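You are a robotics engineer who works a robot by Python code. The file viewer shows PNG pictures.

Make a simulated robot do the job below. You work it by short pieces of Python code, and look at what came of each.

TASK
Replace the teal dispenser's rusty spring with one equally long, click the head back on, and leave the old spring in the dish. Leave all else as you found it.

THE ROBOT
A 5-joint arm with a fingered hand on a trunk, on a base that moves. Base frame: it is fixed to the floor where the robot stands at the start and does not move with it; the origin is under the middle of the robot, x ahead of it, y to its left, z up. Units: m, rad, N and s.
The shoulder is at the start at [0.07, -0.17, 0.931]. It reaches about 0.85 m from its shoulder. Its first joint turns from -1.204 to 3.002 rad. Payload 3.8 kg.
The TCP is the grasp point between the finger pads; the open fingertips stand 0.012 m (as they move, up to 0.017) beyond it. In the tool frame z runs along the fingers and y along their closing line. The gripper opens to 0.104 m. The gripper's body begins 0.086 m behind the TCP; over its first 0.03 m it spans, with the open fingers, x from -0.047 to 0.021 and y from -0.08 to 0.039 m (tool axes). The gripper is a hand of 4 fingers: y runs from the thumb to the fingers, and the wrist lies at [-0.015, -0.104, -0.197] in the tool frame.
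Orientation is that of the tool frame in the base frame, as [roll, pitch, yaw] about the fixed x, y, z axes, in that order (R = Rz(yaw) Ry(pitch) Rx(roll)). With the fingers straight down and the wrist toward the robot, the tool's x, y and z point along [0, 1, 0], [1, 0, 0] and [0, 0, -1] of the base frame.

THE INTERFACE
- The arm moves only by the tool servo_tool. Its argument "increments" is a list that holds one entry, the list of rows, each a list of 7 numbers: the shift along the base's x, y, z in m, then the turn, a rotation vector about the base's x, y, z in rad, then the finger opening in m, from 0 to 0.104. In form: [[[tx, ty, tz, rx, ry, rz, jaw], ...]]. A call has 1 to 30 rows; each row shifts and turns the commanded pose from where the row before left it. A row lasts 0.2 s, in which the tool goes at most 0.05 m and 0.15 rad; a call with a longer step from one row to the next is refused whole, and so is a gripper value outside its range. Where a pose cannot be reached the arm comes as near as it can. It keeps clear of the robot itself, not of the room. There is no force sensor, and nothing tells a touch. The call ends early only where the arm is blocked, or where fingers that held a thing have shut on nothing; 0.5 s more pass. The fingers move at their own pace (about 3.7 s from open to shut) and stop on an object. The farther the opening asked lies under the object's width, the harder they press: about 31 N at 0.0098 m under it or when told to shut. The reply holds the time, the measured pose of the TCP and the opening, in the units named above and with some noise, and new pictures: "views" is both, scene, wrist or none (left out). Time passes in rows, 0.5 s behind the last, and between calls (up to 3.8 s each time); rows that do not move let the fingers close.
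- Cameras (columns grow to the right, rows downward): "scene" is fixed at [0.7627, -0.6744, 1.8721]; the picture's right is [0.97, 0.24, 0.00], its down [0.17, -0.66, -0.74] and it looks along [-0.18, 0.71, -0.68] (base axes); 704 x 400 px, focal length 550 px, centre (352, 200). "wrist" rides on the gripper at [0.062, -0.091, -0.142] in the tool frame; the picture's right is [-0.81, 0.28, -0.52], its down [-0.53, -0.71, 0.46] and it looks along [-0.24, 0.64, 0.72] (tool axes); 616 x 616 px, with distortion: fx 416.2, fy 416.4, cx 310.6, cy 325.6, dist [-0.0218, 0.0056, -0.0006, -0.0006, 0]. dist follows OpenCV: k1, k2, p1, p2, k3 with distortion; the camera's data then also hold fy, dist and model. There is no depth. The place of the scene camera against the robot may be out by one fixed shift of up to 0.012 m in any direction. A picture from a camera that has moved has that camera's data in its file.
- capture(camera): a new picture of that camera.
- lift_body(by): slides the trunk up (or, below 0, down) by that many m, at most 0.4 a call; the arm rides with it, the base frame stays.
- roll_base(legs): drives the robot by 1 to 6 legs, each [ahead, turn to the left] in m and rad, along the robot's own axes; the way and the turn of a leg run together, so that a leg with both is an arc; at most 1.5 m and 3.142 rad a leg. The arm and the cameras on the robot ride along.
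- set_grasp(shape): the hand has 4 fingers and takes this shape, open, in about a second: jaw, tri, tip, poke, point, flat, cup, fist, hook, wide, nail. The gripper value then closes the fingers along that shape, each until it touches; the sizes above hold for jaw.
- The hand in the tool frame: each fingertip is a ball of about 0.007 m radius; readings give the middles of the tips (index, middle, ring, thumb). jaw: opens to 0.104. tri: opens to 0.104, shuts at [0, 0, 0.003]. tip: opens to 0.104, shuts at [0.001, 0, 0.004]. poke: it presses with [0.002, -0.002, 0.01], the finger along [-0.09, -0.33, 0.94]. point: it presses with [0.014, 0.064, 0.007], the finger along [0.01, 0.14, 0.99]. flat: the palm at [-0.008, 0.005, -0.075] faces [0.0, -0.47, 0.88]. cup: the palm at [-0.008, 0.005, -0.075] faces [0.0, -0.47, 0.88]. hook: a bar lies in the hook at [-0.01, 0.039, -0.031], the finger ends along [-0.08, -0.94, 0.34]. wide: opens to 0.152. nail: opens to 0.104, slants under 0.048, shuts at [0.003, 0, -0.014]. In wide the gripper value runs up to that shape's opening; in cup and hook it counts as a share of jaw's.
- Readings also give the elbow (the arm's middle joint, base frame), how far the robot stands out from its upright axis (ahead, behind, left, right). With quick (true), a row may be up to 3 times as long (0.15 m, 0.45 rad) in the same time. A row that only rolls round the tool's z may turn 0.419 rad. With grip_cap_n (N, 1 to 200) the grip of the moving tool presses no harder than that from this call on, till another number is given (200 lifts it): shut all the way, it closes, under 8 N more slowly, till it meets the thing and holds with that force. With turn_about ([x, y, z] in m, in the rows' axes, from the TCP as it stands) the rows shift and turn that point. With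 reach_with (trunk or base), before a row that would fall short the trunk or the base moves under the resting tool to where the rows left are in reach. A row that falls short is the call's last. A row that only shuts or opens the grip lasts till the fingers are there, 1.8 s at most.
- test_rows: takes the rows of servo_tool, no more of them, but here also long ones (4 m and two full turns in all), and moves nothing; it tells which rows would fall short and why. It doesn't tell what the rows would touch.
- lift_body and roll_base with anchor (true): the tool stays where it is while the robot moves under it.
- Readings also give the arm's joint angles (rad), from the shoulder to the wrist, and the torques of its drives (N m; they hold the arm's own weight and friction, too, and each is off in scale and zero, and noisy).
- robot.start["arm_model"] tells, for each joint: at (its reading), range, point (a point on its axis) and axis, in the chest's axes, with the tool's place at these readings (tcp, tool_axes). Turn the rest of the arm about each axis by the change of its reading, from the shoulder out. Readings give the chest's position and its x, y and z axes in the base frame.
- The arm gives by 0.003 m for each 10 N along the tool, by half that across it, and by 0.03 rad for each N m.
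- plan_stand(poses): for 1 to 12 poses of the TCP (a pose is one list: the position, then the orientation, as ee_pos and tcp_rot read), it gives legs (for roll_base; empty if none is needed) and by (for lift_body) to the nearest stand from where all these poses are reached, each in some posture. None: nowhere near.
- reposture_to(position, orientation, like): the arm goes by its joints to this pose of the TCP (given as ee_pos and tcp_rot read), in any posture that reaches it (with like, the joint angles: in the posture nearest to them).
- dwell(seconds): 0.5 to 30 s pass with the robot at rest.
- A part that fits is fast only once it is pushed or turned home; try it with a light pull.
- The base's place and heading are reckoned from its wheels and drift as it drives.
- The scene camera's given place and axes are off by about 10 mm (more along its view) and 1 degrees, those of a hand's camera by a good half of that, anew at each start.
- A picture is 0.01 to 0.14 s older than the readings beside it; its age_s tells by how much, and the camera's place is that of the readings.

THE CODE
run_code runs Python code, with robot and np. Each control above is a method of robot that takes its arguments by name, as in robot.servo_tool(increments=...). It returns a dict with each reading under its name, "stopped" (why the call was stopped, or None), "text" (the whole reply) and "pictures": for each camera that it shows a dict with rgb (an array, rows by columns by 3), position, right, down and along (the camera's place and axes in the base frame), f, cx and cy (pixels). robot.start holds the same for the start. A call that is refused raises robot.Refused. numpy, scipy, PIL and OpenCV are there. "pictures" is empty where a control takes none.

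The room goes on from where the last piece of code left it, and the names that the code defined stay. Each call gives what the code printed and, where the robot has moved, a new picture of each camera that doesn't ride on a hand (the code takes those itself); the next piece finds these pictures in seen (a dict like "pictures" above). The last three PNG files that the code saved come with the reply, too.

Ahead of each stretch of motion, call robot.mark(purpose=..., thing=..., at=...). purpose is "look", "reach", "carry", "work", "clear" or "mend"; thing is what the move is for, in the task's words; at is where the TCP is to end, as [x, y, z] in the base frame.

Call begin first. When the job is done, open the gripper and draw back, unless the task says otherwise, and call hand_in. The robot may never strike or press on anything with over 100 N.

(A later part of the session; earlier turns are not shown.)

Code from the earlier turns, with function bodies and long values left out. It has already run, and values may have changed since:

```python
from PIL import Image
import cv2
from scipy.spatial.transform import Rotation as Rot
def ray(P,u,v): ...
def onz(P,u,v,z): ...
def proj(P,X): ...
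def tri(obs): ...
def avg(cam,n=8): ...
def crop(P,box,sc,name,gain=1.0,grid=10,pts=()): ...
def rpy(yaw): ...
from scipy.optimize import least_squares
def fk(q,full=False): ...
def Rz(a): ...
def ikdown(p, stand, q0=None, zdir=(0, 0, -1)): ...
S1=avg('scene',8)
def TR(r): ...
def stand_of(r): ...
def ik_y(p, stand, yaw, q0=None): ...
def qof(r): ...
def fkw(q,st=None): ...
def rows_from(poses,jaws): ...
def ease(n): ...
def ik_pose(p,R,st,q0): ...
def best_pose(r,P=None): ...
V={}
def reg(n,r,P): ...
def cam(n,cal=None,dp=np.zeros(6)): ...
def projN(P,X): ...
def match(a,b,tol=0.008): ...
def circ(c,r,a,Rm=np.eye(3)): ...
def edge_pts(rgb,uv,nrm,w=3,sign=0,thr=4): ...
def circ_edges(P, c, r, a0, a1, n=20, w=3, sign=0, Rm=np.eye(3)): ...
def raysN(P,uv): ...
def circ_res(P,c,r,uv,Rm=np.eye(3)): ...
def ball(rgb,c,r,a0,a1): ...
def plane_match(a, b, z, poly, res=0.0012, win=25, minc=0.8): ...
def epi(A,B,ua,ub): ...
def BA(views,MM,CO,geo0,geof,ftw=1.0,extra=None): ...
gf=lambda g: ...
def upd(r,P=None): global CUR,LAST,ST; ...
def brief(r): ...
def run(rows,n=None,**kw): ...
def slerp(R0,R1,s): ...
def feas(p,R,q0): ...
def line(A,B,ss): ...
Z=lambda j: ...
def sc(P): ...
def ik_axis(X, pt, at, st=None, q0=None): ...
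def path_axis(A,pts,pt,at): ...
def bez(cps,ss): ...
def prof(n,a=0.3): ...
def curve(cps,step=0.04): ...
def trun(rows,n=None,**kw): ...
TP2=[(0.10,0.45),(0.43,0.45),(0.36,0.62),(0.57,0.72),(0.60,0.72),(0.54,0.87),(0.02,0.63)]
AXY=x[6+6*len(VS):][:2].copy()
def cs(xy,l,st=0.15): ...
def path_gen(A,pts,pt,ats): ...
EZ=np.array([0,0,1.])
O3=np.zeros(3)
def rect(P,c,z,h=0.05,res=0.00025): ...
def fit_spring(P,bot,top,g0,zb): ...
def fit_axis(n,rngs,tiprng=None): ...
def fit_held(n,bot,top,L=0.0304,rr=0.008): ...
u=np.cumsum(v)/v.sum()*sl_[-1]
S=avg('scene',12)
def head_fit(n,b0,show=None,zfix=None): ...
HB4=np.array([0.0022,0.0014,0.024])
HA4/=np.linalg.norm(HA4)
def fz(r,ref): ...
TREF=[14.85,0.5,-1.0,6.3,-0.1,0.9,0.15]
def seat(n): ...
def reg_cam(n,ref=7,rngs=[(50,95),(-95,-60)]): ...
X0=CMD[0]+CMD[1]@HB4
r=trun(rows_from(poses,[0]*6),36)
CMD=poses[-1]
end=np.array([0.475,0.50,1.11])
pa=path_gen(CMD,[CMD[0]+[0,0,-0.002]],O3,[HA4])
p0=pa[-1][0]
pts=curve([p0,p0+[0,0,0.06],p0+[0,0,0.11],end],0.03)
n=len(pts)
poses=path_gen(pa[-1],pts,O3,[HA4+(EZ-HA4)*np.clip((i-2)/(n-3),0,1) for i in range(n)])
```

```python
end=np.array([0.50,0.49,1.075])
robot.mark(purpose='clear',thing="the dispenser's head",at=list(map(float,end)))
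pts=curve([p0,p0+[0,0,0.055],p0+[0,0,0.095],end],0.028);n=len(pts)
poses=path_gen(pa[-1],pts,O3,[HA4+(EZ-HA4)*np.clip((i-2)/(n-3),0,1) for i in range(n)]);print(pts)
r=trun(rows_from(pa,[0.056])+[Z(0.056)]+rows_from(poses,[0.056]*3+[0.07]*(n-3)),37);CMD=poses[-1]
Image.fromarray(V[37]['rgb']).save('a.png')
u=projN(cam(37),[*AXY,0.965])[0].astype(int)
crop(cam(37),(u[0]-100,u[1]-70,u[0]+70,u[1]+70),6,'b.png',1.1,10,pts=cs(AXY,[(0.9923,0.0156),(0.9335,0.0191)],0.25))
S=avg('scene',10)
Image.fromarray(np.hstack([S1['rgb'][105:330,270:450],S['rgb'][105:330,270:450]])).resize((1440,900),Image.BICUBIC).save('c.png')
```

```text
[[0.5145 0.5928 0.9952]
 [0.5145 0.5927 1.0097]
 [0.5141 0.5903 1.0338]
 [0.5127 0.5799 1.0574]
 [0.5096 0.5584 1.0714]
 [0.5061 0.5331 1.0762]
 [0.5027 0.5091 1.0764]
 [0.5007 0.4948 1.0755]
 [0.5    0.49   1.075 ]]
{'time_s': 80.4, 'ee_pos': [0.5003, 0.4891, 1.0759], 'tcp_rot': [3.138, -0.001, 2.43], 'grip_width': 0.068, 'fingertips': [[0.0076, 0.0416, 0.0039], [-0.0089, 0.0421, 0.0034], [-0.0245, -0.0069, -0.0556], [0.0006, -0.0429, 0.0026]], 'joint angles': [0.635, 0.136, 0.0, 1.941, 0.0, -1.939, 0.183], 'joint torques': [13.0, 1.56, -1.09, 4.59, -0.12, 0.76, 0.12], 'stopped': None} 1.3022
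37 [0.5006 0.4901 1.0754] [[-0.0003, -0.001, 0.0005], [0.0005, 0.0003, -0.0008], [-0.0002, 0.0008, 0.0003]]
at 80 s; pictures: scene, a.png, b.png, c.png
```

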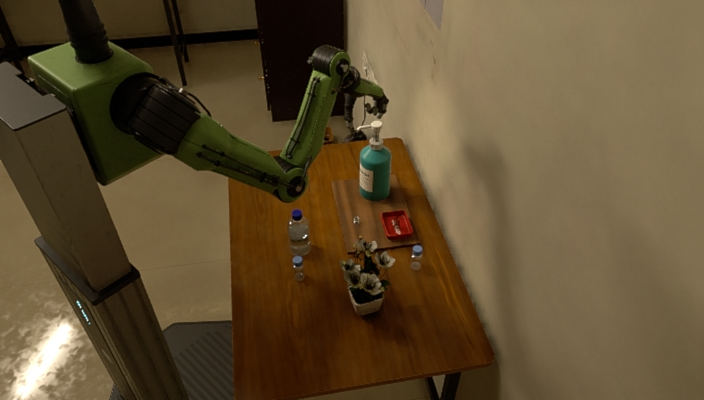

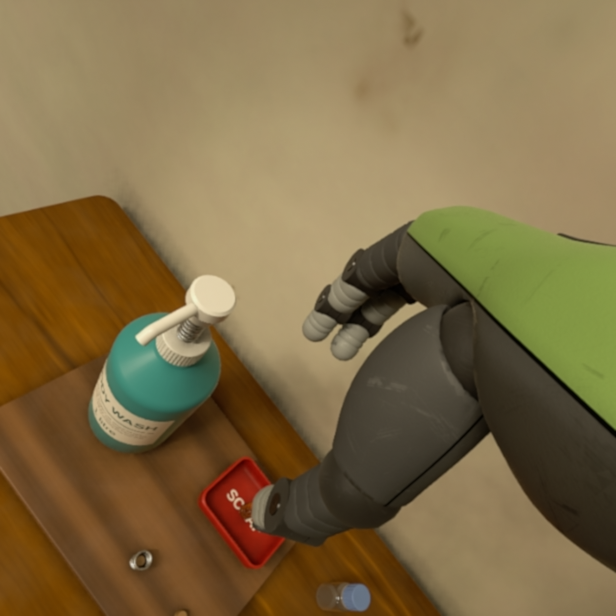

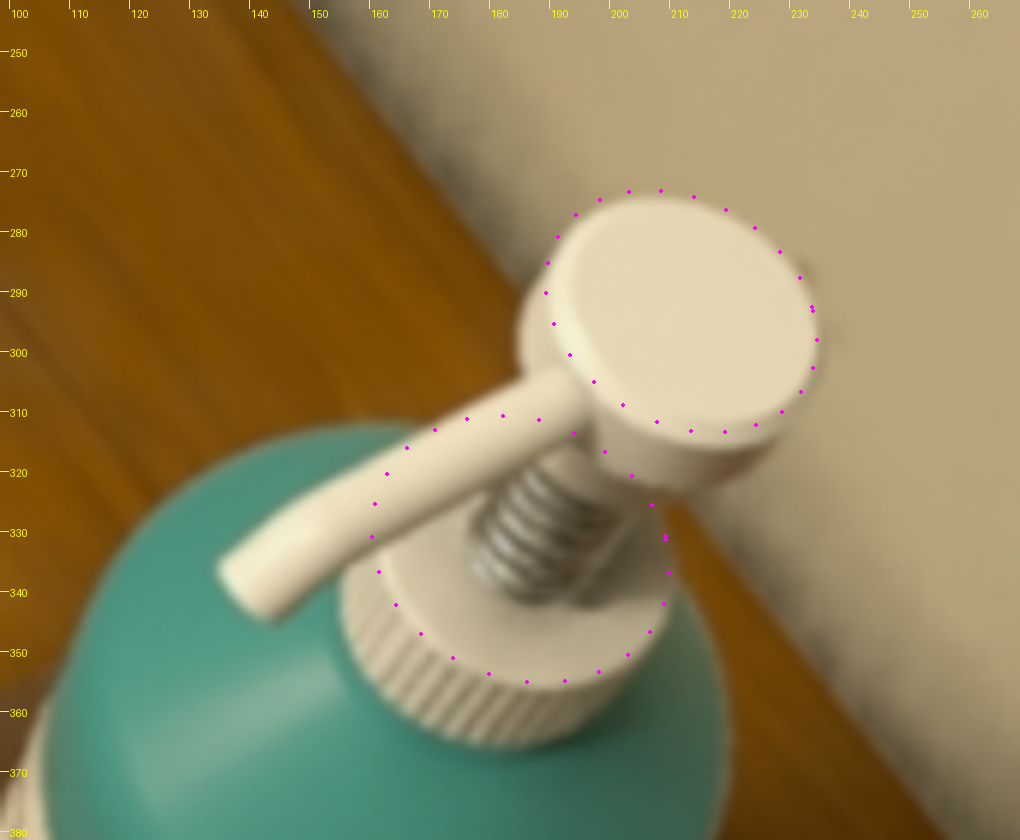

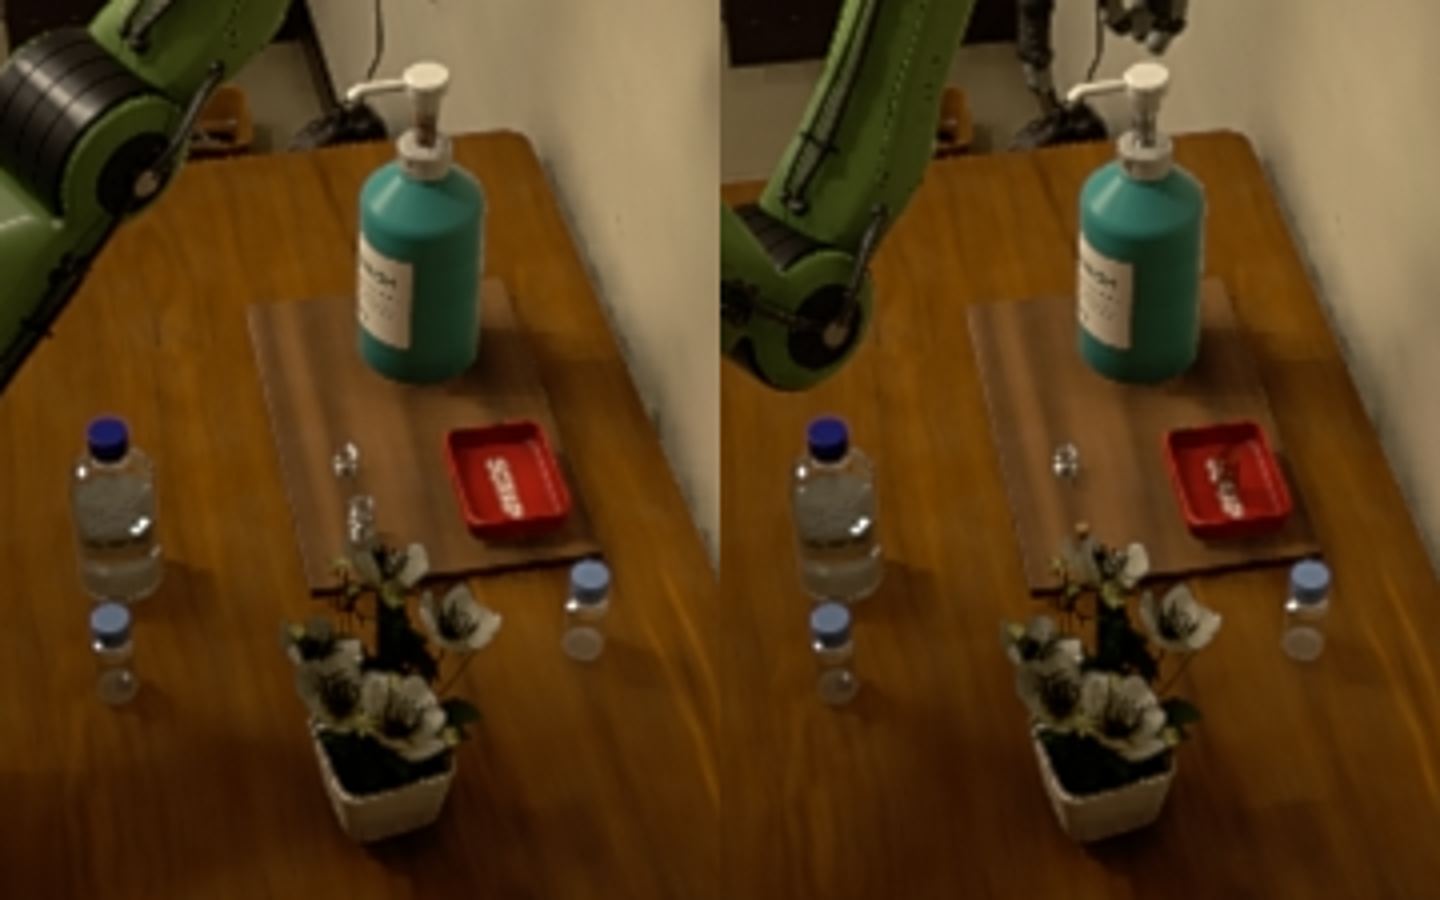

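Request:
hand_in()

```text
Handed in.
```

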